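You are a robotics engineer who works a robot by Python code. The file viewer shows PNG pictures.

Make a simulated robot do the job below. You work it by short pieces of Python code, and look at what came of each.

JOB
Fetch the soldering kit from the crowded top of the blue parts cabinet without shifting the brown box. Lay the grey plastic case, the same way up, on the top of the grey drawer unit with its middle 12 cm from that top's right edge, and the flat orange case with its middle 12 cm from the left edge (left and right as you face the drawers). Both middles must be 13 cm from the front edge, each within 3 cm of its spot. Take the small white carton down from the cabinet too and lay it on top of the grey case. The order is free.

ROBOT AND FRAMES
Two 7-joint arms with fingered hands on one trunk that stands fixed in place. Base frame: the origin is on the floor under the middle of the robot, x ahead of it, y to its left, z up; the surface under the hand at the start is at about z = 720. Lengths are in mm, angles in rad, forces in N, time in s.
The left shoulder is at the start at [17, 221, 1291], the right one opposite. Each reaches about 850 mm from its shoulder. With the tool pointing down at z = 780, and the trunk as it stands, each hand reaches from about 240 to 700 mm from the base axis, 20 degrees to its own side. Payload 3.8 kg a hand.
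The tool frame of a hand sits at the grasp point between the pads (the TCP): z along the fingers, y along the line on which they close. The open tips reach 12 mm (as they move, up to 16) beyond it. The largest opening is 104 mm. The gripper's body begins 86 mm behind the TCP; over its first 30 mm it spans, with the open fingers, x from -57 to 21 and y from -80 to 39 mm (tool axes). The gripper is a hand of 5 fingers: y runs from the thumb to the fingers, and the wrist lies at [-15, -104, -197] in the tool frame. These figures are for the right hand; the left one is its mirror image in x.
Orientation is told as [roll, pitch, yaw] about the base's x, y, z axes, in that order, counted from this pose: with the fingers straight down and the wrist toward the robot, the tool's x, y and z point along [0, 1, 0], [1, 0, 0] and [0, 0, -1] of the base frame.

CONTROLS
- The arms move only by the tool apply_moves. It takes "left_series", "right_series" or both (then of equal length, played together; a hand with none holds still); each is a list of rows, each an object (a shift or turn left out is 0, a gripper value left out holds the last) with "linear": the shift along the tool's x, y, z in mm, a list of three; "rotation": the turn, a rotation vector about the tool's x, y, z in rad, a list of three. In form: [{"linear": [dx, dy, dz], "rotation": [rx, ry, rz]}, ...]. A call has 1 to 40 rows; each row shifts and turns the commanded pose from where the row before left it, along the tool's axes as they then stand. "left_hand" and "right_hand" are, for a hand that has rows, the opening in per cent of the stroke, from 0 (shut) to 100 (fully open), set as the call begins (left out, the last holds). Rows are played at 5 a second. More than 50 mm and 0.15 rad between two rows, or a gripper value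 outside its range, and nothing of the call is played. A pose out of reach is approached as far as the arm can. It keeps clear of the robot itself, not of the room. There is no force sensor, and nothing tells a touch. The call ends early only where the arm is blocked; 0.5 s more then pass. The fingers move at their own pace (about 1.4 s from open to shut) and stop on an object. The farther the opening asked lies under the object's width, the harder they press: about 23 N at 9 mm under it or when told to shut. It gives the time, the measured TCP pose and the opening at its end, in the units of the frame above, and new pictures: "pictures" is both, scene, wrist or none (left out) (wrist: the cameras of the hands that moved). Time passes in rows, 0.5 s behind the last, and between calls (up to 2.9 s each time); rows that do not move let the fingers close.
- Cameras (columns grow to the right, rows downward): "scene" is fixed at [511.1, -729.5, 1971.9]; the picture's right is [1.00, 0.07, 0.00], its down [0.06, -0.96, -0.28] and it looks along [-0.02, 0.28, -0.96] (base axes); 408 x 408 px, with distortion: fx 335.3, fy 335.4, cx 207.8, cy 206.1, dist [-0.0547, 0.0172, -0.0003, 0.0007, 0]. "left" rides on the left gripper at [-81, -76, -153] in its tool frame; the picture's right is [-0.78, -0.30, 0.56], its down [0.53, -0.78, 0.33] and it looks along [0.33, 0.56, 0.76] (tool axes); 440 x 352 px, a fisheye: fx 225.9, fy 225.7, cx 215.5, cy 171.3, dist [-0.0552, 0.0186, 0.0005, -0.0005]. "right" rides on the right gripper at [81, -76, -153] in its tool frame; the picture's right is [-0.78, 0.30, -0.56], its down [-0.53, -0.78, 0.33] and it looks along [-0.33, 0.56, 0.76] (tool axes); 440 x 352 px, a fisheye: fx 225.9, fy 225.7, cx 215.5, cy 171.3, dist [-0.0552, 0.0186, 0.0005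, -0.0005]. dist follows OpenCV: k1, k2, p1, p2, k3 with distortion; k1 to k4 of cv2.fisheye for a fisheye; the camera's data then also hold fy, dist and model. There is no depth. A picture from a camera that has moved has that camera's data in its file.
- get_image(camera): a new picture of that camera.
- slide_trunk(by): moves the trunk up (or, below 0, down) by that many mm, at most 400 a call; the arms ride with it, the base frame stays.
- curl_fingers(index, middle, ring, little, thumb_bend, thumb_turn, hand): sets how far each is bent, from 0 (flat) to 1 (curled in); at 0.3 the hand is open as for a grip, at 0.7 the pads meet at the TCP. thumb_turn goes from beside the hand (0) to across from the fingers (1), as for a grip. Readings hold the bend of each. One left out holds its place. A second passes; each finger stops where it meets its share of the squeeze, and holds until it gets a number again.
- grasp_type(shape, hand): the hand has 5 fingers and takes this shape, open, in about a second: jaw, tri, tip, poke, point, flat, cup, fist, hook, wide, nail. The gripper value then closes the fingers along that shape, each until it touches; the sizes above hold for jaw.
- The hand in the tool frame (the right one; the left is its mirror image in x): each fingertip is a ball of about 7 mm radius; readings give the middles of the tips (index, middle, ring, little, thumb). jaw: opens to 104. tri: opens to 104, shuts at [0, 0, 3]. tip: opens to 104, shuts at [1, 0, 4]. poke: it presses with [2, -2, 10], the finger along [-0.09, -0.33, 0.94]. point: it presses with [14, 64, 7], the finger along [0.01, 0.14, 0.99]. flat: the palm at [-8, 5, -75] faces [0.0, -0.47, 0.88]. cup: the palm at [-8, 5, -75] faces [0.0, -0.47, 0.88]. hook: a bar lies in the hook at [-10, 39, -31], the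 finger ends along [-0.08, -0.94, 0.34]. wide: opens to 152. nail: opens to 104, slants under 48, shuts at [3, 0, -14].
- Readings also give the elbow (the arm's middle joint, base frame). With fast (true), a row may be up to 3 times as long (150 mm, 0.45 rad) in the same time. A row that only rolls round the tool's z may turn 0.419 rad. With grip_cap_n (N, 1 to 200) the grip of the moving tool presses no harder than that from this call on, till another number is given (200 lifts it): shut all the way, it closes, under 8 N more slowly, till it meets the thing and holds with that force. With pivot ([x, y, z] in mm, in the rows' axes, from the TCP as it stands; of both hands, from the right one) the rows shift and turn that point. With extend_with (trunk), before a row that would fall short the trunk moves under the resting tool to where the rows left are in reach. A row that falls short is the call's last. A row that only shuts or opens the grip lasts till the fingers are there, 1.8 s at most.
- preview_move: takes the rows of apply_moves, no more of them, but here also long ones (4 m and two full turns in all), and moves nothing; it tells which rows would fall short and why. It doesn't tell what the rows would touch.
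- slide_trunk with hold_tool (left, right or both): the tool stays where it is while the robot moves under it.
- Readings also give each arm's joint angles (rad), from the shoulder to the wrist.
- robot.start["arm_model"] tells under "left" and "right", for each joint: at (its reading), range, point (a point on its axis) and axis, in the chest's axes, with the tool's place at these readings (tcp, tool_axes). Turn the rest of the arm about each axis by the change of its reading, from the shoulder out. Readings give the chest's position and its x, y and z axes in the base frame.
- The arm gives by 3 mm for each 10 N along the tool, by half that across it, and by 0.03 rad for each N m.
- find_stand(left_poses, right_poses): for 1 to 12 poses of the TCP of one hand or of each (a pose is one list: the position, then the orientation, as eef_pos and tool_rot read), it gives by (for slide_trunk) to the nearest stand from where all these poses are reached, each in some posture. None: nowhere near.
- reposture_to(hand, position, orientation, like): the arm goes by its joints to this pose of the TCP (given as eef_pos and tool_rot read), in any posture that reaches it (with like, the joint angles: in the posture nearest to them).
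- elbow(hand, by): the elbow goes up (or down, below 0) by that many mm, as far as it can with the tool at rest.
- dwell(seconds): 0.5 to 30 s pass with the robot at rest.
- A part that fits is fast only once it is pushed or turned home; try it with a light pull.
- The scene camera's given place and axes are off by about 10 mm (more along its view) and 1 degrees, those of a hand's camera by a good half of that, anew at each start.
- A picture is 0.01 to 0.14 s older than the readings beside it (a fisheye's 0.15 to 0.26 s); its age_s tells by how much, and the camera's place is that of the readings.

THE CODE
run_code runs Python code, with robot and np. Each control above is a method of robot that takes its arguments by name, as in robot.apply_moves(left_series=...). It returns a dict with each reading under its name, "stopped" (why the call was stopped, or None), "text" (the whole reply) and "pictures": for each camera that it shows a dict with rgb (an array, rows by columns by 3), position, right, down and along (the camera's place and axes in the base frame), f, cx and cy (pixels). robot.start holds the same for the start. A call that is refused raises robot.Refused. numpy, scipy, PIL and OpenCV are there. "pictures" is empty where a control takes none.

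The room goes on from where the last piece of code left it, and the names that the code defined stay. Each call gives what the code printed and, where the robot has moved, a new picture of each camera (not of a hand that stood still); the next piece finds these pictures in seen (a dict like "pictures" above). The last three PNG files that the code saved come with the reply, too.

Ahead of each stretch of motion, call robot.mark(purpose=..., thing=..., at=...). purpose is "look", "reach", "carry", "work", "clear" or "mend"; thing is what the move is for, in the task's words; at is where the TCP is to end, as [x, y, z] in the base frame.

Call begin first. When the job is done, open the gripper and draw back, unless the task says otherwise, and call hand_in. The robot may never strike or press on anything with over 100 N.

Request:
begin()

```text
The code runs in /workdir/runs/start0.
t: 0.0
left_eef_pos: [493.4, -59.5, 1187.0]
left_tool_rot: [-0.002, 0.0, -0.001]
left_gripper_width: 103.4
left_shape: jaw
left_bend: [0.3, 0.3, 0.3, 0.3, 0.3, 0.97]
left_fingertips: [[-6.0, 58.3, 3.0], [10.5, 58.4, 4.5], [28.4, 60.3, -0.6], [43.5, 57.2, -18.8], [-0.3, -59.1, 1.8]]
left_joint angles: [0.916, -0.295, -0.552, 1.642, -0.124, -2.004, 0.557]
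left_elbow: [248.5, 121.4, 1137.2]
right_eef_pos: [385.9, -467.7, 1257.7]
right_tool_rot: [0.0, 0.0, 0.0]
right_gripper_width: 103.5
right_shape: jaw
right_bend: [0.3, 0.3, 0.3, 0.3, 0.3, 0.97]
right_fingertips: [[5.8, 57.9, 3.2], [-10.8, 58.5, 3.8], [-27.7, 59.2, -0.1], [-43.7, 57.8, -19.2], [0.4, -59.1, 1.4]]
right_joint angles: [0.23, 1.222, 0.576, 1.915, 1.307, -1.777, 0.145]
right_elbow: [56.7, -498.2, 1213.7]
trunk travel left (down, up): [-363.0, 94.0]
chest position: [-22.4, 0.0, 1292.9]
chest axes: [[0.9997, 0.0, -0.0249], [0.0, 1.0, 0.0002], [0.0249, -0.0002, 0.9997]]
at 0 s; pictures: scene, right, left
```

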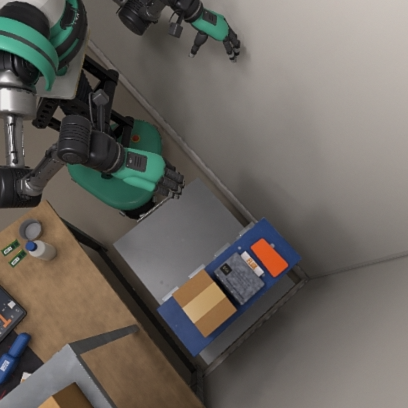

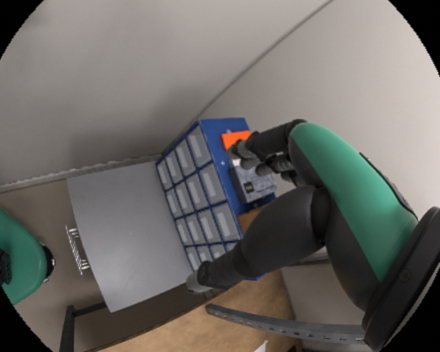

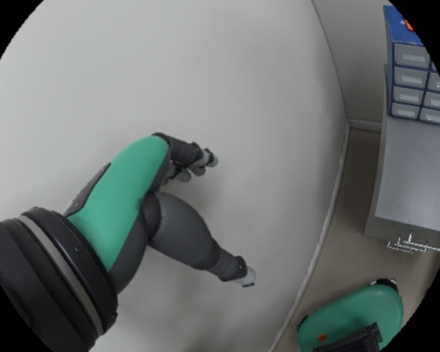

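```python
import numpy as np, cv2
from PIL import Image
s=robot.start
print(s.keys())
for k,v in s['pictures'].items():
    print(k,{a:(b if a!='rgb' else b.shape) for a,b in v.items()})
print(s['arm_model'])
def up(img,box,sc,name):
    x0,y0,x1,y1=box
    im=cv2.resize(img[y0:y1,x0:x1],None,fx=sc,fy=sc,interpolation=cv2.INTER_CUBIC)
    Image.fromarray(im).save(name)
up(s['pictures']['scene']['rgb'],(100,160,330,390),4,'a.png')
up(s['pictures']['right']['rgb'],(50,90,330,330),4,'b.png')
up(s['pictures']['scene']['rgb'],(0,0,408,408),2.5,'c.png')
```

```text
dict_keys(['stopped', 'text', 't', 'left_eef_pos', 'left_tool_rot', 'left_gripper_width', 'left_shape', 'left_bend', 'left_fingertips', 'left_joint angles', 'left_elbow', 'right_eef_pos', 'right_tool_rot', 'right_gripper_width', 'right_shape', 'right_bend', 'right_fingertips', 'right_joint angles', 'right_elbow', 'trunk travel left (down, up)', 'chest position', 'chest axes', 'pictures', 'arm_model'])
scene {'position': array([ 511.1, -729.5, 1971.9]), 'right': array([0.9978, 0.0665, 0.    ]), 'down': array([ 0.0638, -0.9581, -0.2791]), 'along': array([-0.0186,  0.2785, -0.9602]), 'f': 335.3, 'cx': 207.8, 'cy': 206.1, 'fy': 335.4, 'dist': array([-0.0547,  0.0172, -0.0003,  0.0007,  0.    ]), 'model': 'radial', 'age_s': 0.095, 'rgb': (408, 408, 3)}
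right {'position': array([ 309.8, -386.8, 1412.2]), 'right': array([ 0.2974, -0.7768,  0.5552]), 'down': array([-0.7777, -0.5344, -0.331 ]), 'along': array([ 0.5538, -0.3334, -0.763 ]), 'f': 225.9, 'cx': 215.5, 'cy': 171.3, 'fy': 225.7, 'dist': array([-0.0552,  0.0186,  0.0005, -0.0005]), 'model': 'fisheye', 'age_s': 0.174, 'rgb': (352, 440, 3)}
left {'position': array([ 415.8, -141.8, 1337.9]), 'right': array([-0.2954, -0.7766, -0.5565]), 'down': array([-0.778 ,  0.5336, -0.3318]), 'along': array([ 0.5545,  0.3351, -0.7617]), 'f': 225.9, 'cx': 215.5, 'cy': 171.3, 'fy': 225.7, 'dist': array([-0.0552,  0.0186,  0.0005, -0.0005]), 'model': 'fisheye', 'age_s': 0.189, 'rgb': (352, 440, 3)}
{'left': {'at': [0.91612, -0.29479, -0.551, 1.64218, -0.12462, -2.00451, 0.55589], 'range': [[-1.15192, 2.96706], [-0.40143, 2.56563], [-2.56563, 2.56563], [0.03491, 2.51327], [-2.86234, 2.86234], [-2.00713, 2.00713], [-3.00197, 3.00197]], 'point': [[39.8, 152.3, 0.2], [39.8, 221.3, 0.2], [106.3, 195.8, -50.8], [273.2, 121.6, -147.1], [332.4, 61.7, -77.9], [408.9, -45.1, 102.4], [443.1, -45.1, 59.3]], 'axis': [[0.0, -1.0, 0.0002], [0.6087, 0.0001, 0.7934], [-0.7591, 0.2906, 0.5824], [-0.5151, -0.8153, -0.2646], [-0.3428, 0.4789, -0.8082], [-0.4134, -0.8494, -0.3279], [-0.6214, 0.0, 0.7835]], 'slides': [False, False, False, False, False, False, False], 'tcp': [518.2, -60.1, -92.2], 'tool_axes': [[-0.0001, 1.0, 0.0], [0.9997, 0.0001, 0.0248], [0.0248, 0.0, -0.9997]]}, 'right': {'at': [0.22951, 1.22191, 0.57683, 1.9141, 1.3069, -1.7764, 0.14434], 'range': [[-1.15192, 2.96706], [-0.40143, 2.56563], [-2.56563, 2.56563], [0.03491, 2.51327], [-2.86234, 2.86234], [-2.00713, 2.00713], [-3.00197, 3.00197]], 'point': [[39.8, -151.9, 0.3], [39.8, -220.9, 0.3], [46.6, -303.2, -28.9], [83.2, -500.9, -76.5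], [158.7, -514.1, 1.1], [299.8, -482.7, 170.9], [333.9, -482.7, 127.8]], 'axis': [[0.0, -1.0, 0.0002], [-0.9737, 0.0, -0.2277], [0.0778, -0.9398, -0.3327], [-0.7104, -0.2864, 0.6429], [0.6325, 0.1409, 0.7616], [0.1127, -0.9896, 0.0894], [0.621, -0.0001, -0.7838]], 'slides': [False, False, False, False, False, False, False], 'tcp': [409.0, -467.7, -23.7], 'tool_axes': [[0.0001, 1.0, -0.0001], [0.9997, -0.0001, 0.0243], [0.0243, -0.0001, -0.9997]]}}
at 0 s; pictures: a.png, b.png, c.png
```

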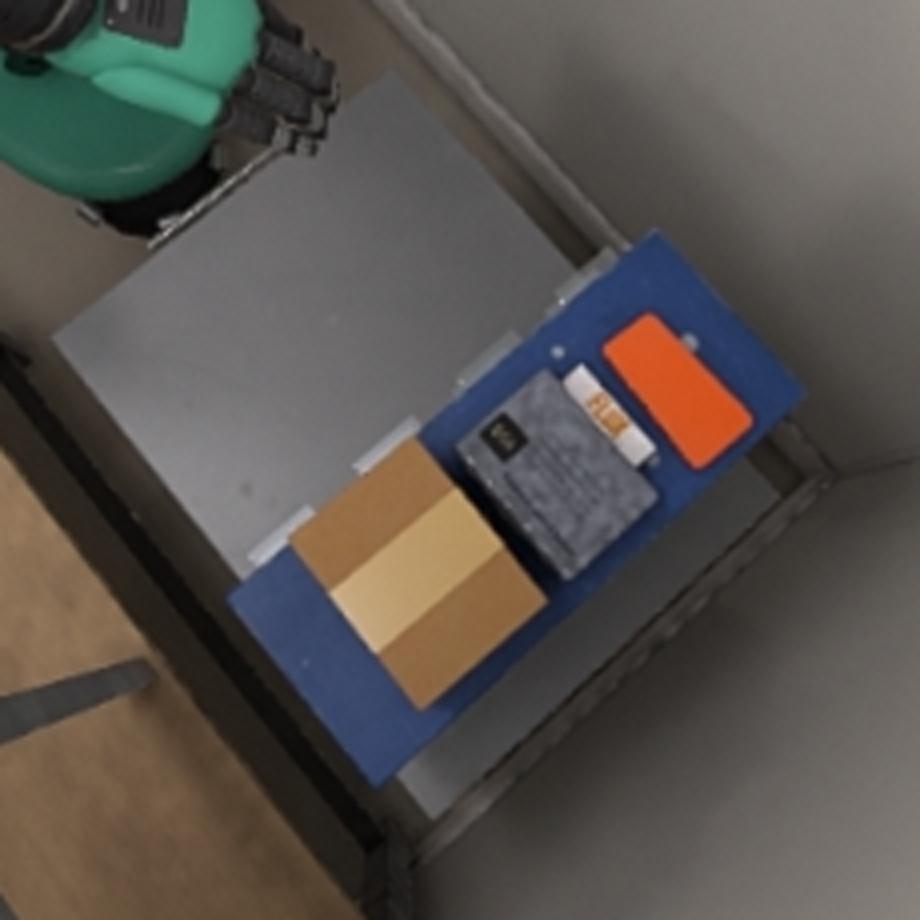

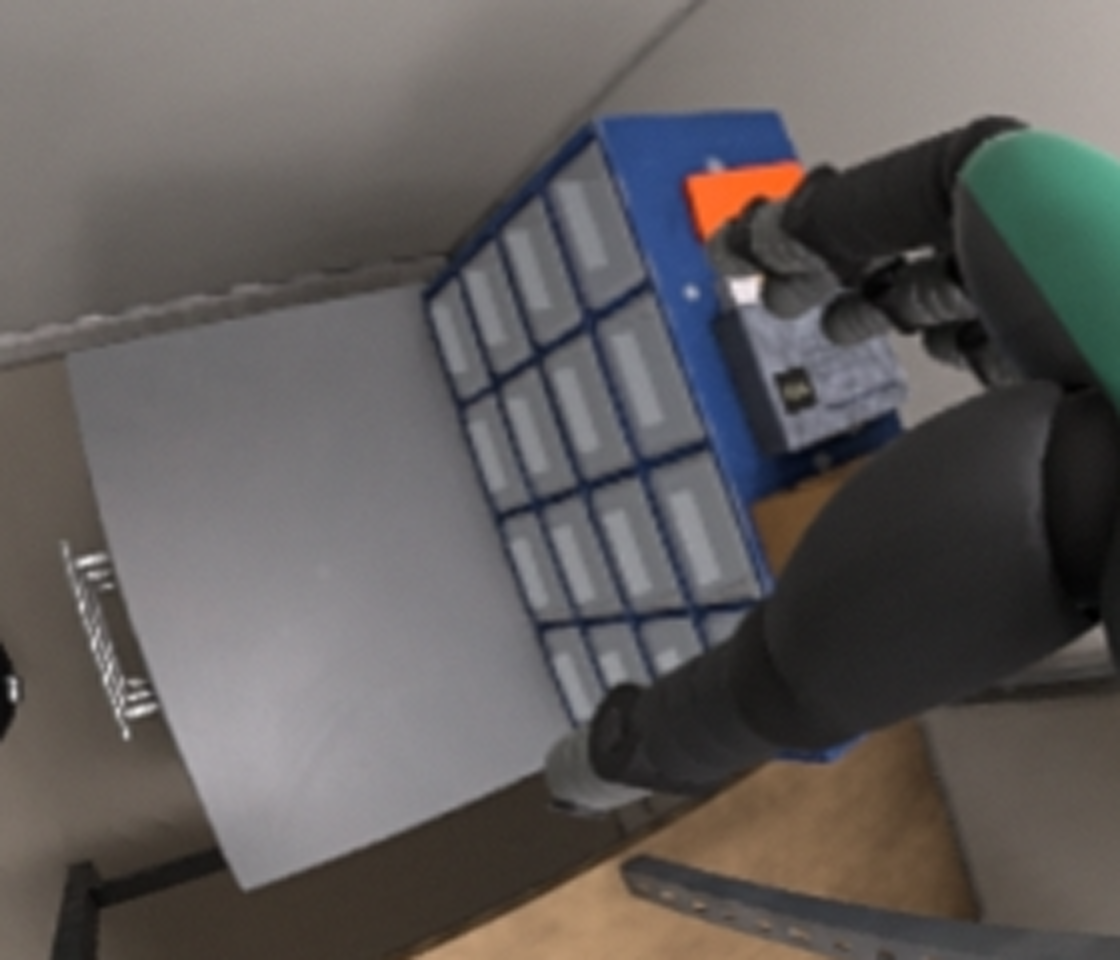

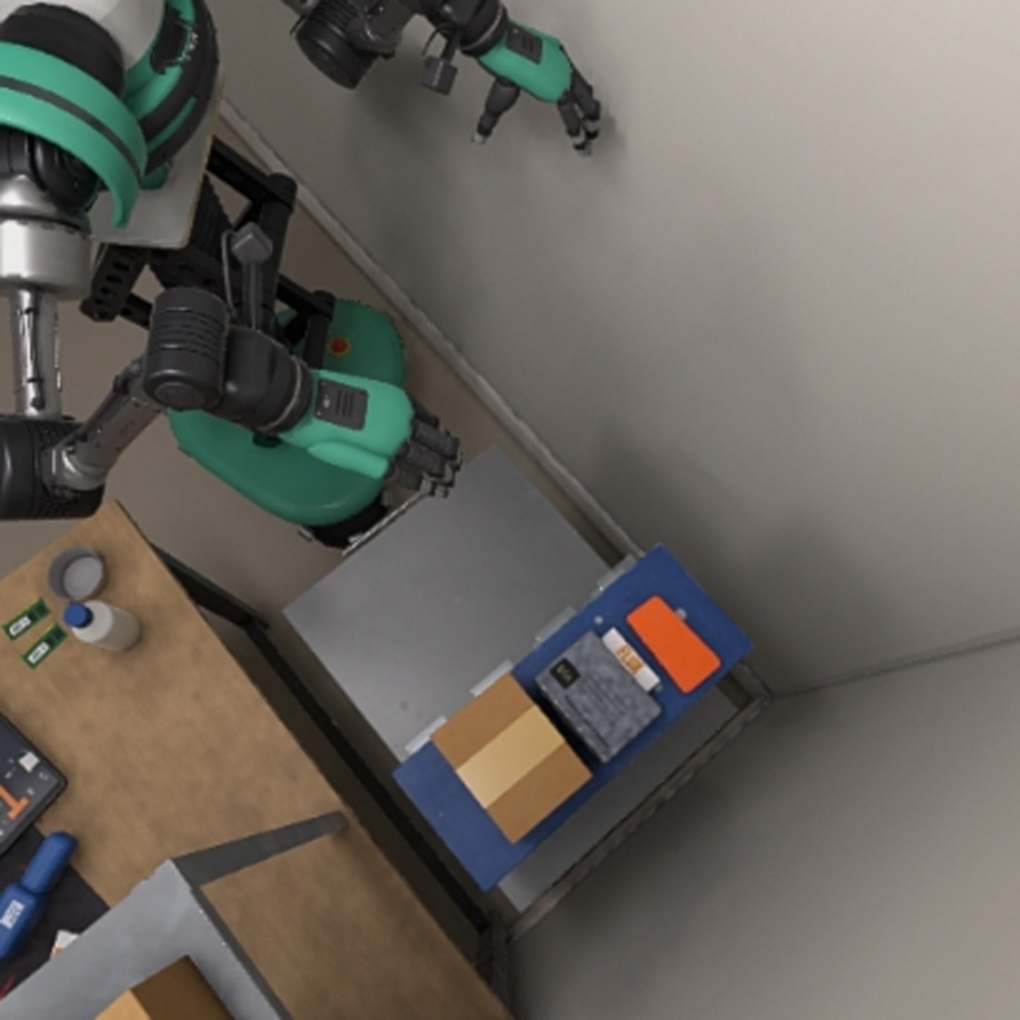

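```python
from scipy.spatial.transform import Rotation as Rot
from scipy.optimize import least_squares
np.set_printoptions(precision=1,suppress=True,linewidth=150)
def K(c): return np.array([[c['f'],0,c['cx']],[0,c['fy'],c['cy']],[0,0,1.]])
def Rc(c): return np.array([c['right'],c['down'],c['along']]).T
def ray(c,uv):
    p=np.array(uv,float).reshape(-1,1,2)
    if c['model']=='fisheye': n=cv2.fisheye.undistortPoints(p,K(c),np.array(c['dist'],float))
    else: n=cv2.undistortPoints(p,K(c),np.array(c['dist'],float))
    n=n.reshape(2); d=Rc(c)@np.array([n[0],n[1],1]); return d/np.linalg.norm(d)
def proj(c,P):
    P=np.array(P,float).reshape(-1,3); q=(P-c['position'])@Rc(c)
    if c['model']=='fisheye':
        r=np.hypot(q[:,0],q[:,1]); th=np.arctan2(r,q[:,2]); k=c['dist']
        td=th*(1+k[0]*th**2+k[1]*th**4+k[2]*th**6+k[3]*th**8)
        return np.c_[c['cx']+c['f']*td*q[:,0]/r,c['cy']+c['fy']*td*q[:,1]/r]
    u,_=cv2.projectPoints(q.reshape(-1,1,3),np.zeros(3),np.zeros(3),K(c),np.array(c['dist'],float)); return u.reshape(-1,2)
def onz(c,uv,z):
    d=ray(c,uv); return c['position']+d*(z-c['position'][2])/d[2]
def tri(obs):
    A=np.zeros((3,3));b=np.zeros(3)
    for c,uv in obs:
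        d=ray(c,uv);M=np.eye(3)-np.outer(d,d);A+=M;b+=M@c['position']
    P=np.linalg.solve(A,b)
    return P,[round(float(np.linalg.norm(np.cross(P-c['position'],ray(c,uv)))),1) for c,uv in obs]
S0=s['pictures']['scene'];R0=s['pictures']['right'];L0=s['pictures']['left']
def a(x,y): return (100+(x+.5)/4-.5,160+(y+.5)/4-.5)
def b(x,y): return (50+(x+.5)/4-.5,90+(y+.5)/4-.5)
pts={'DFL':(a(392,69),b(66,354)),'DFR':(a(52,338),b(245,890)),'CFL':(a(657,229),b(595,118)),'CBL':(a(808,394),b(778,111)),
'screw':(a(558,352),b(692,292)),'screw2':(a(690,342),b(713,164)),'label':(a(503,436),b(796,388)),'gFR':(a(456,446),b(787,450)),'oFL':(a(652,311),b(688,175)),'spot':(a(333,320),b(323,572)),'CFR':(a(228,600),b(830,762))}
for k,(p,q) in pts.items(): print(k,*tri([(S0,p),(R0,q)]))
up(S0['rgb'],(165,210,305,350),7,'a.png')
up(R0['rgb'],(185,105,295,245),8,'b.png')
up(L0['rgb'],(330,0,440,280),4,'c.png')
```

```text
DFL [ 448.6 -261.8  790.2] [13.9, 13.9]
DFR [ 160.1 -538.6  737.5] [17.5, 17.5]
CFL [ 661.6 -470.5 1044.4] [12.4, 12.4]
CBL [ 771.2 -580.3 1043.9] [14.7, 14.7]
screw [ 596.8 -564.7 1044.9] [13.2, 13.2]
screw2 [ 688.4 -549.6 1044.4] [14.4, 14.4]
label [ 561.5 -628.9 1072.9] [13.4, 13.4]
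gFR [ 530.6 -638.1 1065.5] [12.3, 12.3]
oFL [ 659.  -532.5 1054.1] [12.9, 12.9]
spot [ 417.4 -500.5  756.4] [16.4, 16.4]
CFR [ 387.4 -750.7 1034.4] [13.5, 13.5]
at 0 s; pictures: a.png, b.png, c.png
```

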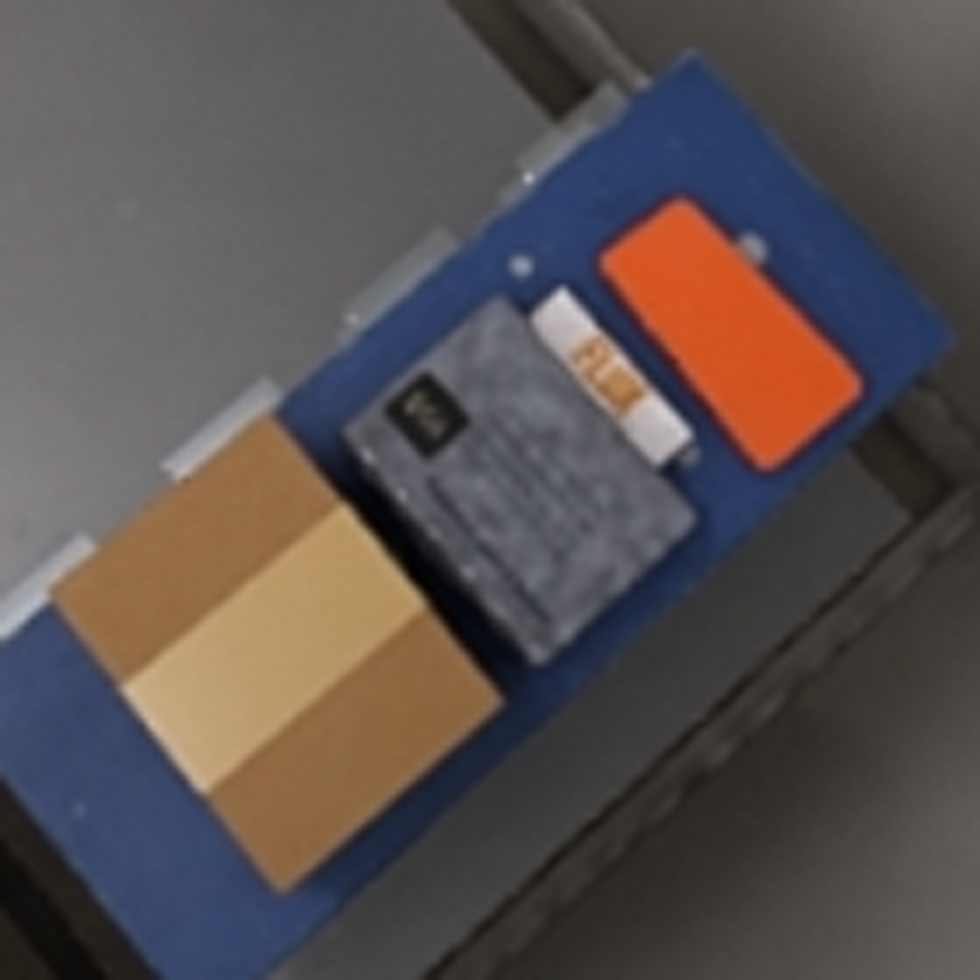

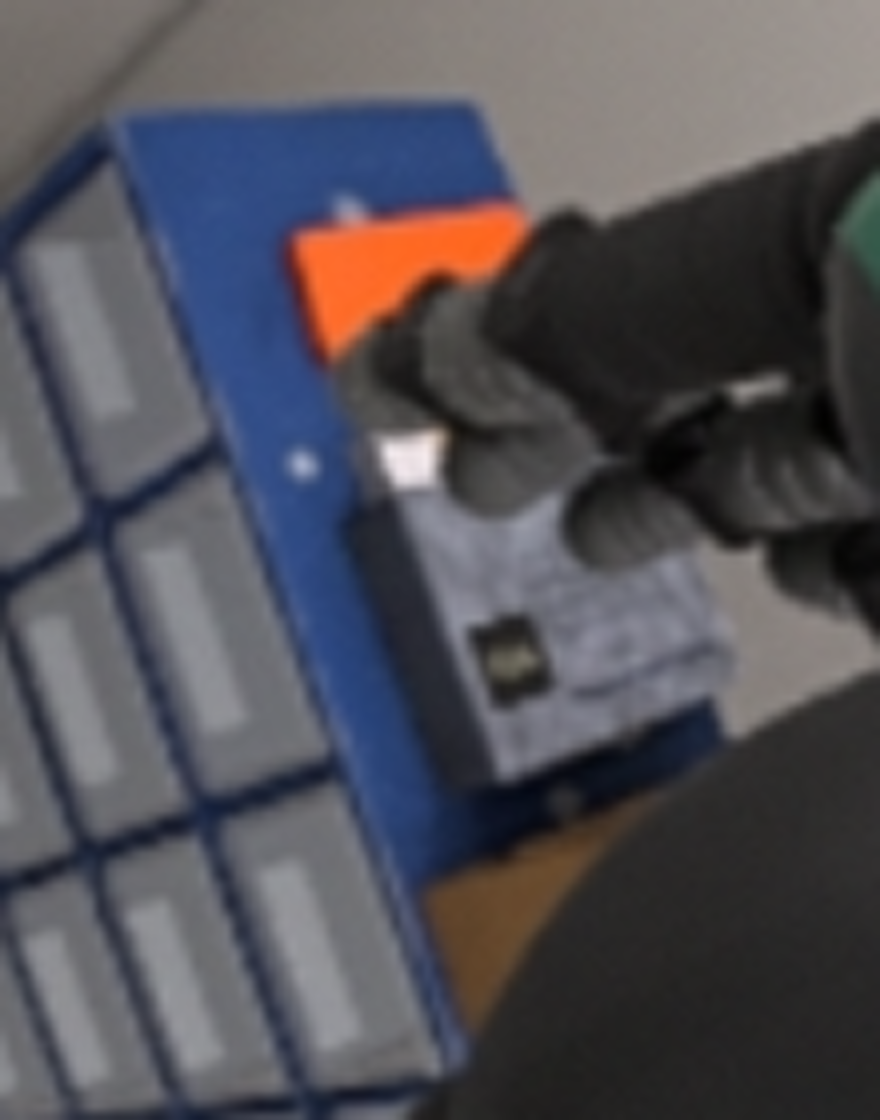

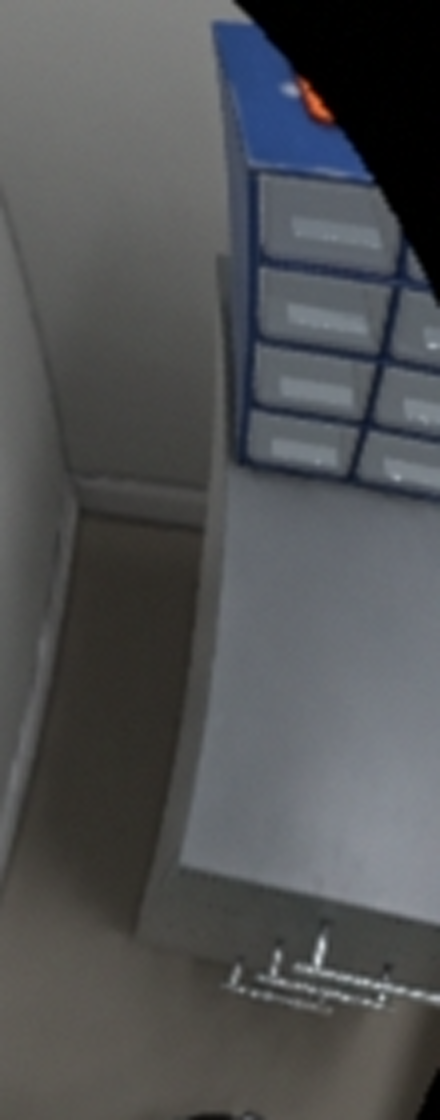

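```python
R_ref=np.array([[0,1,0],[1,0,0],[0,0,-1.]]).T
def Rtool(rpy): return Rot.from_euler('xyz',rpy).as_matrix()@R_ref
def tips(r,h): return np.array(r[h+'_eef_pos'])+np.array(r[h+'_fingertips'])@Rtool(r[h+'_tool_rot']).T
def show(c,box,sc,name,P=None,lines=None,gamma=1,grid=True):
    x0,y0,x1,y1=box
    img=c['rgb'] if gamma==1 else (255*(c['rgb']/255.)**gamma).astype(np.uint8)
    im=cv2.resize(img[y0:y1,x0:x1],None,fx=sc,fy=sc,interpolation=cv2.INTER_CUBIC).copy()
    f=lambda u:(int(round((u[0]-x0+.5)*sc-.5)),int(round((u[1]-y0+.5)*sc-.5)))
    if P is not None:
        for u in proj(c,P): cv2.circle(im,f(u),3,(255,0,0),-1)
    if lines is not None:
        for p,q in lines:
            uu=proj(c,np.linspace(p,q,12))
            for i in range(11): cv2.line(im,f(uu[i]),f(uu[i+1]),(0,255,0),1,cv2.LINE_AA)
    Image.fromarray(im).save(name)
show(S0,(140,20,260,210),6,'a.png',np.r_[tips(s,'left'),tips(s,'right')],gamma=.7)
show(R0,(170,120,310,310),6,'b.png',tips(s,'right'),gamma=.7)
show(L0,(130,120,270,310),6,'c.png',tips(s,'left'),gamma=.7)
```

```text
at 0 s; pictures: a.png, b.png, c.png
```

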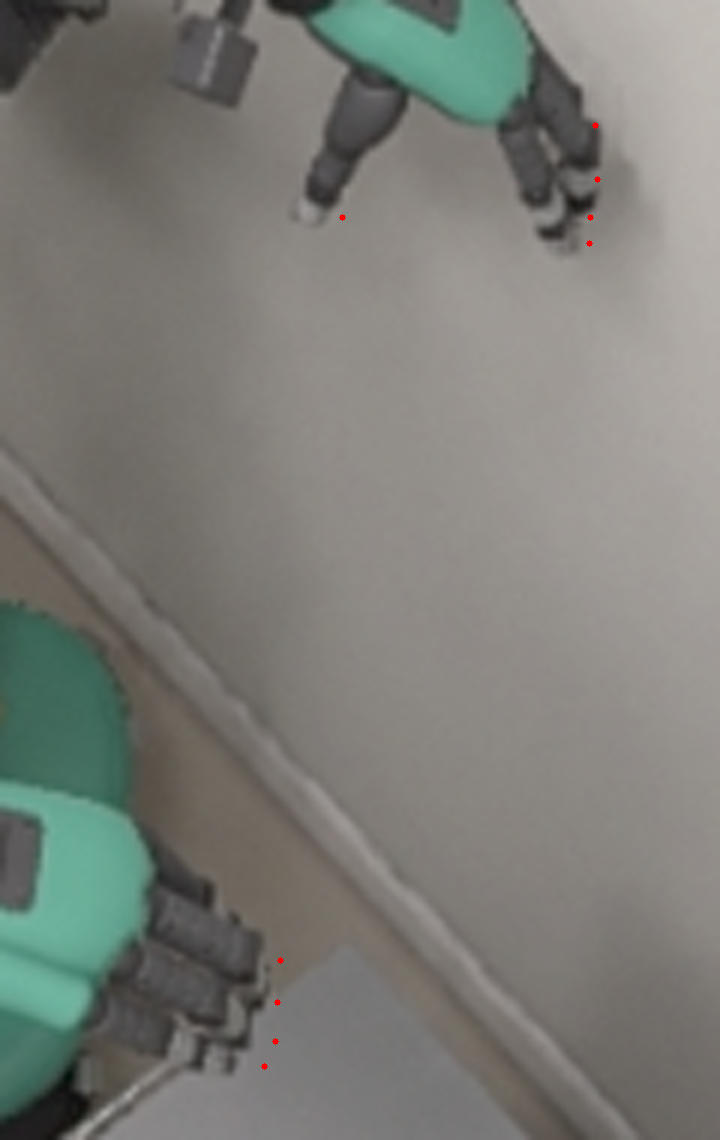

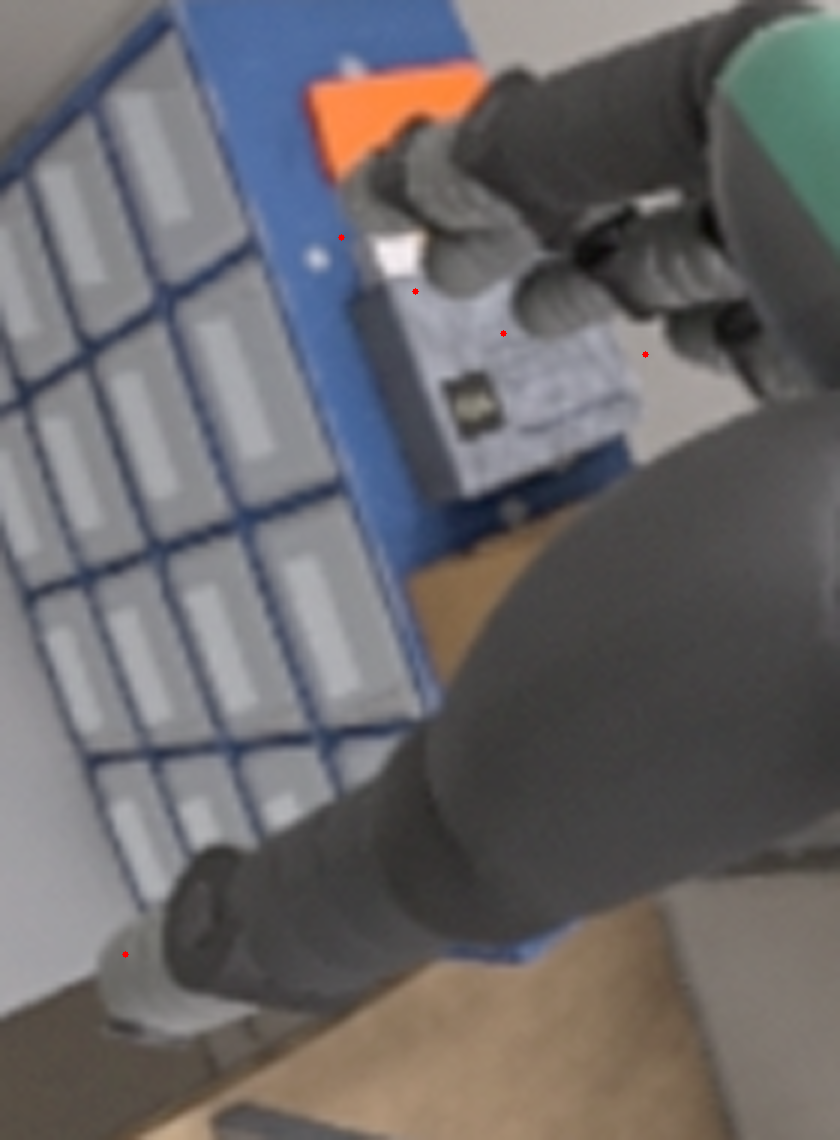

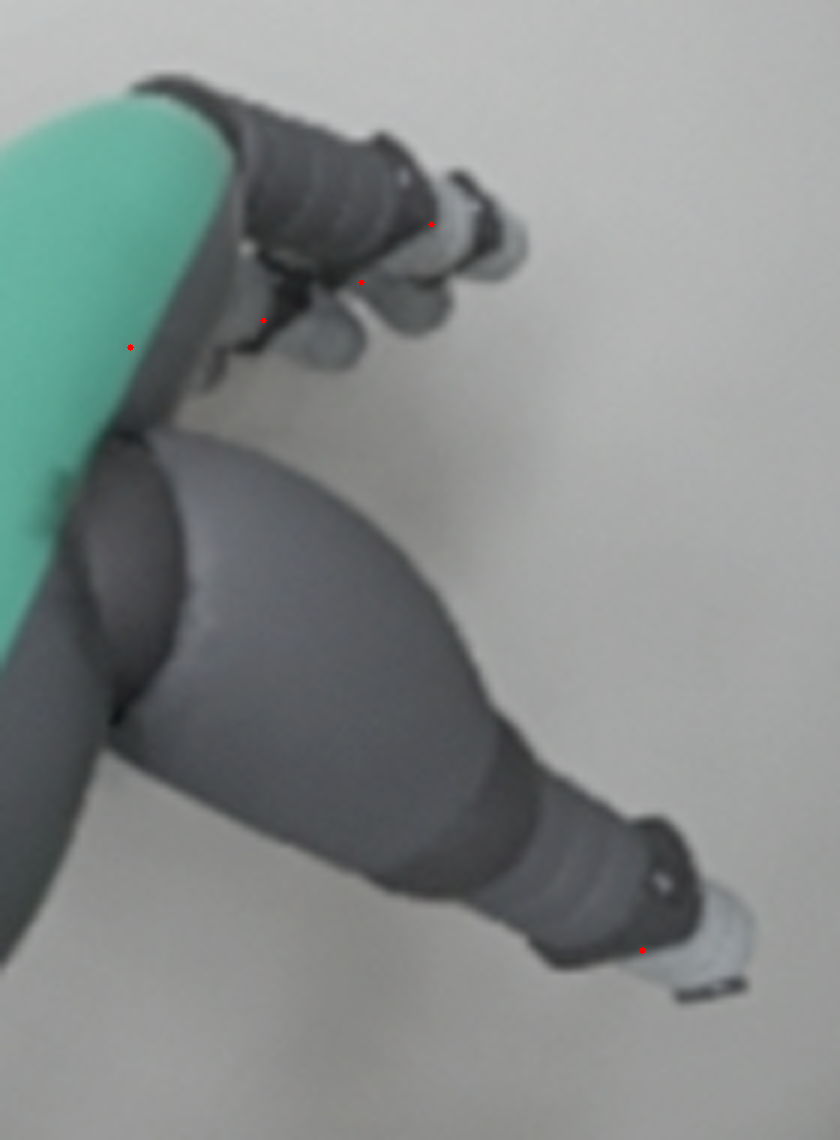

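```python
def zz(box,sc): return lambda x,y:(box[0]+(x+.5)/sc-.5,box[1]+(y+.5)/sc-.5)
def corr(c,e):
    d=dict(c); R=Rc(c); d['position']=np.array(c['position'])+R@e[:3]
    R2=R@Rot.from_rotvec(e[3:]).as_matrix(); d['right'],d['down'],d['along']=R2.T; return d
zs=zz((140,20),6); zr=zz((170,120),6); zl=zz((130,120),6)
a7=zz((165,210),7); b8=zz((185,105),8); l4=zz((330,0),4)
TR=tips(s,'right');TL=tips(s,'left')
VIEW={'S0':('scene',S0),'R0':('right',R0),'L0':('left',L0)}
known=[('R0',TR[0],zr(384,192),1.2),('R0',TR[1],zr(465,255),1),('R0',TR[2],zr(553,298),1),('R0',TR[3],zr(703,333),1.2),('R0',TR[4],zr(155,978),1.5),
('L0',TL[0],zl(490,243),1),('L0',TL[1],zl(412,297),1),('L0',TL[2],zl(326,333),1),('L0',TL[4],zl(702,935),1.5),
('S0',TL[4],zs(312,210),.7),('S0',TL[0],zs(561,238),1),('S0',TR[3],zs(222,1058),1.2)]
# model: named params
P0=dict(psi=-0.80,dx=440,dy=-270,dz=720,dW=420,dD=550,cpsi=-0.8,cx=660,cy=-470,cz=1020,cW=400,cD=160,
 s1x=597,s1y=-565,s2x=688,s2y=-550,s3x=545,s3y=-670,spx=417,spy=-500,
 gx=590,gy=-650,gpsi=-.85,gL=120,gW=85,gH=40,lx=561,ly=-629,
 ox=680,oy=-580,opsi=-.85,oL=105,oW=45,oH=12,
 wx=635,wy=-600,wpsi=-.85,wL=75,wW=20,wH=40,
 bx=500,by=-730,bpsi=-.85,bL=130,bW=100,bH=70)
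def frame(psi): 
    v=np.array([np.cos(psi),np.sin(psi),0]); u=np.array([np.sin(psi),-np.cos(psi),0]); return u,v  # u right, v back
Z=np.array([0,0,1.])
def model(p):
    M={}
    u,v=frame(p['psi']); o=np.array([p['dx'],p['dy'],p['dz']])
    M['DFL']=o;M['DFR']=o+u*p['dW'];M['DBL']=o+v*p['dD'];M['DBR']=M['DFR']+v*p['dD']
    M['spot']=np.array([p['spx'],p['spy'],p['dz']]); M['DFLb']=np.array([p['dx'],p['dy'],0])
    u,v=frame(p['cpsi']); o=np.array([p['cx'],p['cy'],p['cz']])
    M['CFL']=o;M['CFR']=o+u*p['cW'];M['CBL']=o+v*p['cD'];M['CBR']=M['CFR']+v*p['cD']
    for k in ['CFL','CFR','CBL','CBR']: M[k+'b']=M[k]*[1,1,0]+Z*p['dz']
    for i in '123': M['s'+i]=np.array([p['s'+i+'x'],p['s'+i+'y'],p['cz']+2])
    for n in 'gowb':
        u,v=frame(p[n+'psi']); o=np.array([p[n+'x'],p[n+'y'],p['cz']])
        for k,sv in (('F',-1),('B',1)):
            for l,su in (('L',-1),('R',1)):
                q=o+u*su*p[n+'W']/2+v*sv*p[n+'L']/2
                M[n+k+l+'b']=q; M[n+k+l]=q+Z*p[n+'H']
    M['label']=np.array([p['lx'],p['ly'],p['cz']+p['gH']])
    return M
obs=[('S0','DFL',a(392,67),.6),('S0','DFR',a(50,338),.6),('S0','DBR',a(436,820),1),('S0','spot',a(333,320),.6),
('S0','CFL',a7(696,48),.6),('S0','CBL',a7(960,337),.6),('S0','CFR',a(227,600),.6),('S0','CBR',a(380,788),.6),
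('S0','s1',a7(520,265),.4),('S0','s2',a7(751,248),.7),('S0','label',a7(426,414),.4),
('S0','gFR',a7(341,432),.6),('S0','gFL',a7(502,294),.6),('S0','gBL',a7(701,519),.6),('S0','gBR',a7(538,668),.6),
('S0','oFR',a7(594,260),.7),('S0','oFL',a7(685,191),.7),('S0','oBL',a7(868,392),.7),('S0','oBR',a7(765,478),.7),
('S0','wFR',a7(529,318),.6),('S0','wFL',a7(564,286),.6),('S0','wBL',a7(696,438),.6),('S0','wBR',a7(658,467),.6),
('S0','bFR',a7(48,593),.6),('S0','bFL',a7(271,411),.6),('S0','bBL',a7(506,703),.6),('S0','bBR',a7(281,896),.6),
('R0','DFL',b(65,353),.6),('R0','DFR',b(245,891),.6),('R0','spot',b(323,572),.6),('R0','CFL',b8(108,112),.6),('R0','CBL',b8(474,101),.6),('R0','CFLb',b(422,296),.8),
('R0','s1',b8(302,464),.4),('R0','s2',b8(349,209),.7),('R0','label',b8(512,661),.4),('R0','gFR',b8(502,785),.6),('R0','gFRb',b8(456,792),1),('R0','gFLb',b8(343,531),1),('R0','gFL',b8(394,497),1),('R0','gBR',b8(745,688),1.2),
('R0','oFL',b8(291,230),.8),('R0','oBL',b8(523,201),1),('R0','wFR',b8(394,489),.8),('R0','bFLb',b8(418,897),1),
('L0','DFL',l4(178,865),.7),('L0','CFL',l4(250,165),.7),('L0','CBL',l4(212,22),.7),('L0','CFLb',l4(241,464),.8),('L0','s2',l4(290,90),.7),('L0','DBL',l4(226,256),1.5)]
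prior={'dz':(720,10),'bH':(70,20),'oH':(12,8),'wH':(40,15),'s3x':(545,100),'s3y':(-670,100)}
keys=list(P0)
CAMS=['scene','right','left']
def unpack(x):
    return dict(zip(keys,x[:len(keys)])),{n:x[len(keys)+6*i:len(keys)+6*i+6] for i,n in enumerate(CAMS)}
def res(x):
    p,E=unpack(x);M=model(p);C={k:corr(c,E[n]) for k,(n,c) in VIEW.items()};r=[]
    for k,P,uv,sg in known: r+=list((proj(C[k],P)[0]-uv)/sg)
    for k,n,uv,sg in obs: r+=list((proj(C[k],M[n])[0]-uv)/sg)
    for k,(m,sg) in prior.items(): r.append((p[k]-m)/sg)
    r+=list(E['scene']/[8,8,14,.013,.013,.013])
    for n in('right','left'): r+=list(E[n]/[5,5,7,.009,.009,.009])
    return np.array(r)
def fit(x0,verb=True):
    global p,E,M,X
    f=least_squares(res,x0,loss='soft_l1',x_scale='jac'); X=f.x; p,E=unpack(X); M=model(p)
    sd=np.sqrt(np.diag(np.linalg.pinv(f.jac.T@f.jac)))
    if verb:
        print('cost',f.cost); print({k:(round(float(p[k]),3 if 'psi' in k else 1),round(float(sd[i]),3 if 'psi' in k else 1)) for i,k in enumerate(keys)})
        for n in CAMS: print(n,E[n][:3],np.degrees(E[n][3:]))
        r=res(X)
        for i,o in enumerate(known+obs):
            if np.abs(r[2*i:2*i+2]).max()>2: print('out',o[0],o[1],r[2*i:2*i+2]*o[3])
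fit(np.r_[list(P0.values()),np.zeros(18)])
def boxl(n):
    t=[n+k for k in('FL','FR','BR','BL')]
    L=[(M[t[i]],M[t[(i+1)%4]]) for i in range(4)]
    if n!='D': L+=[(M[t[i]+'b'],M[t[(i+1)%4]+'b']) for i in range(4)]+[(M[k],M[k+'b']) for k in t]
    return L
allL=lambda ns='DCgowb':sum([boxl(n) for n in ns],[])
show(corr(S0,E['scene']),(100,160,330,390),4.5,'a.png',lines=allL())
show(corr(R0,E['right']),(50,90,330,330),4,'b.png',lines=allL())
show(corr(L0,E['left']),(330,0,440,280),4,'c.png',lines=allL())
```

```text
cost 23.04696897606712
{'psi': (-0.784, 0.006), 'dx': (466.0, 2.8), 'dy': (-241.1, 2.5), 'dz': (718.8, 6.5), 'dW': (418.2, 4.2), 'dD': (548.4, 6.1), 'cpsi': (-0.782, 0.006), 'cx': (679.1, 3.3), 'cy': (-467.9, 2.2), 'cz': (1017.3, 3.4), 'cW': (398.6, 3.7), 'cD': (157.8, 1.9), 's1x': (611.2, 2.9), 's1y': (-564.1, 2.4), 's2x': (705.5, 3.7), 's2y': (-549.1, 2.8), 's3x': (545.0, 100.0), 's3y': (-670.0, 100.0), 'spx': (430.8, 3.4), 'spy': (-498.5, 3.2), 'gx': (611.9, 3.1), 'gy': (-651.5, 3.0), 'gpsi': (-0.79, 0.011), 'gL': (114.4, 1.8), 'gW': (83.4, 1.5), 'gH': (29.3, 2.0), 'lx': (575.4, 2.9), 'ly': (-630.8, 2.9), 'ox': (694.4, 3.7), 'oy': (-585.7, 2.8), 'opsi': (-0.806, 0.022), 'oL': (106.6, 2.5), 'oW': (51.4, 2.5), 'oH': (9.7, 2.9), 'wx': (647.8, 3.3), 'wy': (-608.6, 2.8), 'wpsi': (-0.797, 0.021), 'wL': (77.3, 1.8), 'wW': (19.2, 1.6), 'wH': (14.5, 3.1), 'bx': (522.8, 2.8), 'by': (-722.7, 3.5), 'bpsi': (-0.811, 0.01), 'bL': (130.6, 3.9), 'bW': (101.0, 3.1), 'bH': (87.5, 23.3)}
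scene [ 0.1  5.3 11.3] [ 0.4  1.2 -0.9]
right [-5.   2.5 15.5] [-0.8 -0.2  0. ]
left [-6.3 -1.6 -7.6] [ 0.2 -0.7 -0.1]
out R0 gFRb [-2.4  1.6]
at 0 s; pictures: a.png, b.png, c.png
```

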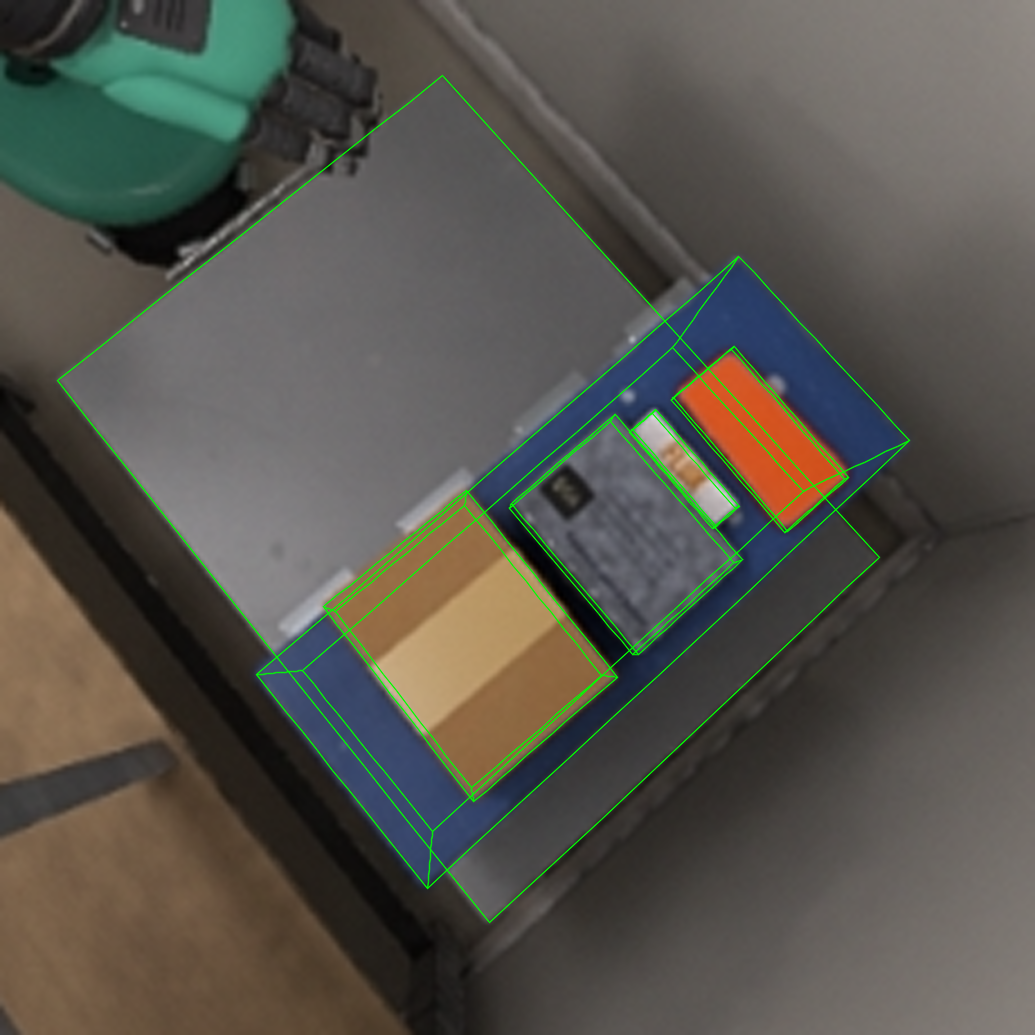

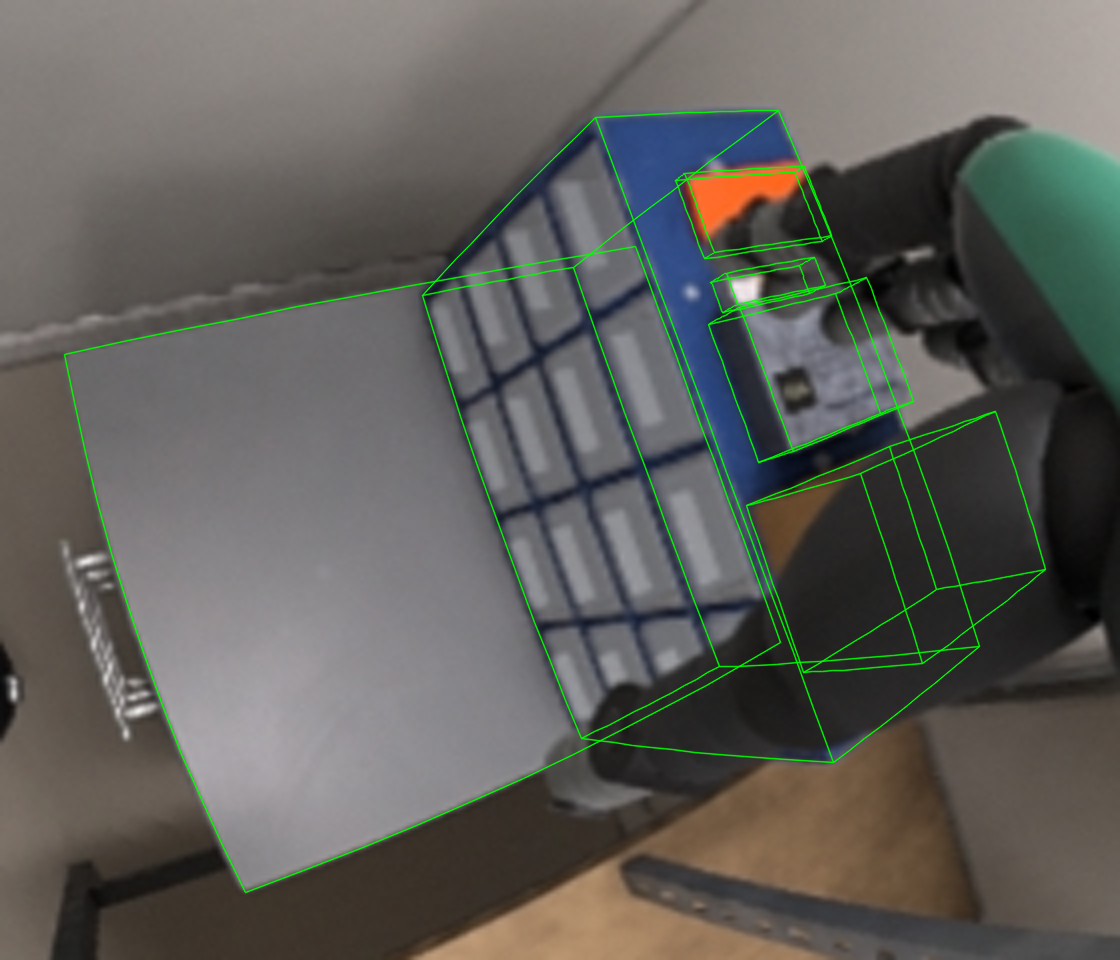

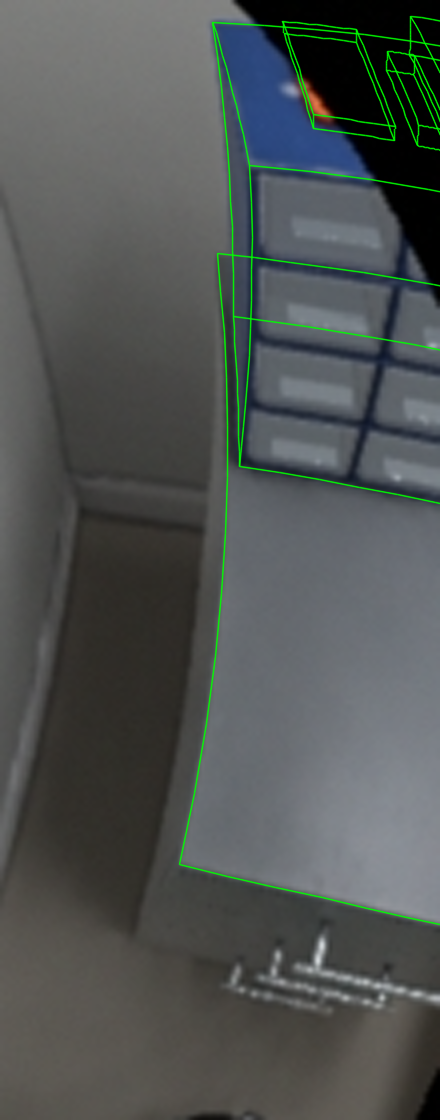

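```python
U,V=frame(p['psi']);O=M['DFL']*[1,1,0]
def uv(P): P=np.array(P,float); return np.array([(P-O)@U,(P-O)@V,P[2]])
def xyz(u,v,z): return O+U*u+V*v+Z*z
for n in 'Cgowb': print(n,[uv(M[n+k]) for k in('FL','FR','BR','BL')])
print([uv(M[k]) for k in('s1','s2')])
Lc=corr(L0,E['left']);Sc=corr(S0,E['scene']);Rr=corr(R0,E['right'])
print('floor corner',uv(onz(Lc,l4(80,515),0)),uv(onz(Lc,l4(10,875),0)),uv(onz(Lc,l4(200,530),0)))
print('scene wall',uv(onz(Sc,a(400,40),0)),uv(onz(Sc,a(590,240),0)),uv(onz(Sc,a(620,690),0)))
print('left hand',uv(s['left_eef_pos']),[uv(t) for t in TL],'right',uv(s['right_eef_pos']), 'sh',uv([17,-221,1291]))
print('post',uv(tri([(Sc,a(150,672)),(Rr,b(632,872))])[0]))
for nm,P in dict(g=[612,-651,1035],o=[694,-586,1025],w=[648,-609,1028],gp=xyz(300,130,735),op=xyz(120,130,728)).items():
    for rpy in ([0,0,-.785],[0,0,.785],[0,0,-2.356]):
        try: print(nm,rpy,robot.find_stand(right_poses=[list(map(float,P))+rpy])['text'])
        except Exception as e: print(nm,e)
```

```text
C [array([  10.2,  311.1, 1017.3]), array([ 408.8,  311.7, 1017.3]), array([ 408.5,  469.5, 1017.3]), array([   9.9,  468.9, 1017.3])]
g [array([ 145.7,  336.2, 1046.6]), array([ 229.1,  335.7, 1046.6]), array([ 229.8,  450. , 1046.6]), array([ 146.4,  450.6, 1046.6])]
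o [array([  56. ,  352.4, 1027. ]), array([ 107.3,  351.2, 1027. ]), array([ 109.8,  457.8, 1027. ]), array([  58.4,  459. , 1027. ])]
w [array([ 121.9,  349.7, 1031.8]), array([ 141.1,  349.4, 1031.8]), array([ 142.1,  426.7, 1031.8]), array([ 122.9,  427. , 1031.8])]
b [array([ 248.8,  316.3, 1104.8]), array([ 349.7,  313.6, 1104.8]), array([ 353.2,  444.2, 1104.8]), array([ 252.3,  446.9, 1104.8])]
[array([ 126.2,  330.9, 1019.3]), array([  49.1,  387.2, 1019.3])]
floor corner [-223.   649.8    0. ] [-216.4   50.     0. ] [ -5.8 654.7   0. ]
scene wall [-220.8 -246.7    0. ] [-229.2  187.1    0. ] [174.8 688.8   0. ]
left hand [-147.9 -108.7 1187. ] [array([-184.8,  -63.2, 1184. ]), array([-196.6,  -74.7, 1182.5]), array([-210.6,  -86. , 1187.5]), array([-219.1,  -98.9, 1205.7]), array([-106. , -150.4, 1185.2])] right [ 217.1  103.3 1257.7] sh [ 302.8 -332.2 1291. ]
post [527.1 294.4 747.7]
g [0, 0, -0.785] by: None
g [0, 0, 0.785] by: None
g [0, 0, -2.356] by: None
o [0, 0, -0.785] by: None
o [0, 0, 0.785] by: None
o [0, 0, -2.356] by: None
w [0, 0, -0.785] by: None
w [0, 0, 0.785] by: None
w [0, 0, -2.356] by: None
gp [0, 0, -0.785] by: -100.0
gp [0, 0, 0.785] by: -200.0
gp [0, 0, -2.356] by: -200.0
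op [0, 0, -0.785] by: -100.0
op [0, 0, 0.785] by: -200.0
op [0, 0, -2.356] by: -200.0
at 0 s; pictures: scene
```

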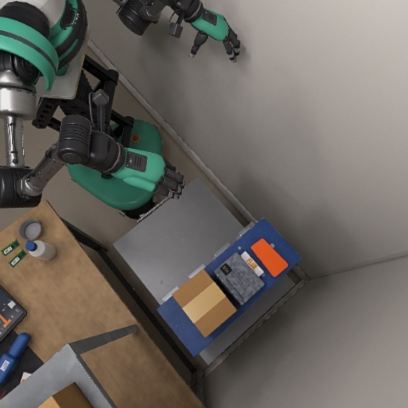

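```python
for nm,P in dict(g=[612,-651,1035],o=[694,-586,1025],w=[648,-609,1028]).items():
    out=[]
    for pit in (-.05,-.1,-.15,-.2,-.25,-.3,-.4,-.5,-.6,-.7):
        r=robot.find_stand(right_poses=[list(map(float,P))+[0,pit,-.785]])
        out.append((pit,r.get('by')))
    print(nm,out)
print(r)
def rows_to(cur,goal,step=45,astep=.13):
    (p0,R0_),(p1,R1)=cur,goal
    rv=Rot.from_matrix(R0_.T@R1).as_rotvec()
    n=max(1,int(np.ceil(max(np.linalg.norm(p1-p0)/step,np.linalg.norm(rv)/astep))))
    rows=[];R=R0_
    for i in range(n):
        rows.append({'linear':list(map(float,R.T@(p1-p0)/n)),'rotation':list(map(float,rv/n))}); R=R@Rot.from_rotvec(rv/n).as_matrix()
    return rows
cur=(np.array(s['right_eef_pos']),Rtool(s['right_tool_rot']))
for pit in (0,-.15,-.3):
    print(robot.preview_move(right_series=rows_to(cur,(np.array([612,-651,1035.]),Rtool([0,pit,-.785]))))['text'])
```

```text
g [(-0.05, None), (-0.1, -200.0), (-0.15, -200.0), (-0.2, -200.0), (-0.25, -200.0), (-0.3, -200.0), (-0.4, -200.0), (-0.5, -200.0), (-0.6, -200.0), (-0.7, -200.0)]
o [(-0.05, None), (-0.1, None), (-0.15, None), (-0.2, -200.0), (-0.25, -200.0), (-0.3, -200.0), (-0.4, -200.0), (-0.5, -300.0), (-0.6, -300.0), (-0.7, -300.0)]
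w [(-0.05, None), (-0.1, -200.0), (-0.15, -200.0), (-0.2, -200.0), (-0.25, -200.0), (-0.3, -200.0), (-0.4, -200.0), (-0.5, -200.0), (-0.6, -200.0), (-0.7, -200.0)]
{'stopped': None, 'text': 'by: -200.0', 'by': -200.0, 'pictures': {}}
right hand would fall short: row 9 (row 9: the arm is stretched; short by 9.0 mm and 0.017 rad; the last pose is in reach with the trunk moved by -50.0 mm; with extend_with the robot looks for a place from which the rows are in reach)
right fingertips at the last pose, as now bent (base frame): [[657.0, -688.0, 1033.0], [645.0, -701.0, 1032.0], [633.0, -713.0, 1036.0], [621.0, -722.0, 1055.0], [570.0, -610.0, 1034.0]]
every row is in reach
right fingertips at the last pose, as now bent (base frame): [[657.0, -688.0, 1041.0], [645.0, -701.0, 1040.0], [633.0, -712.0, 1044.0], [619.0, -719.0, 1063.0], [571.0, -610.0, 1025.0]]
every row is in reach
right fingertips at the last pose, as now bent (base frame): [[656.0, -687.0, 1050.0], [644.0, -700.0, 1049.0], [632.0, -711.0, 1053.0], [616.0, -716.0, 1070.0], [572.0, -612.0, 1016.0]]
at 0 s; pictures: scene
```

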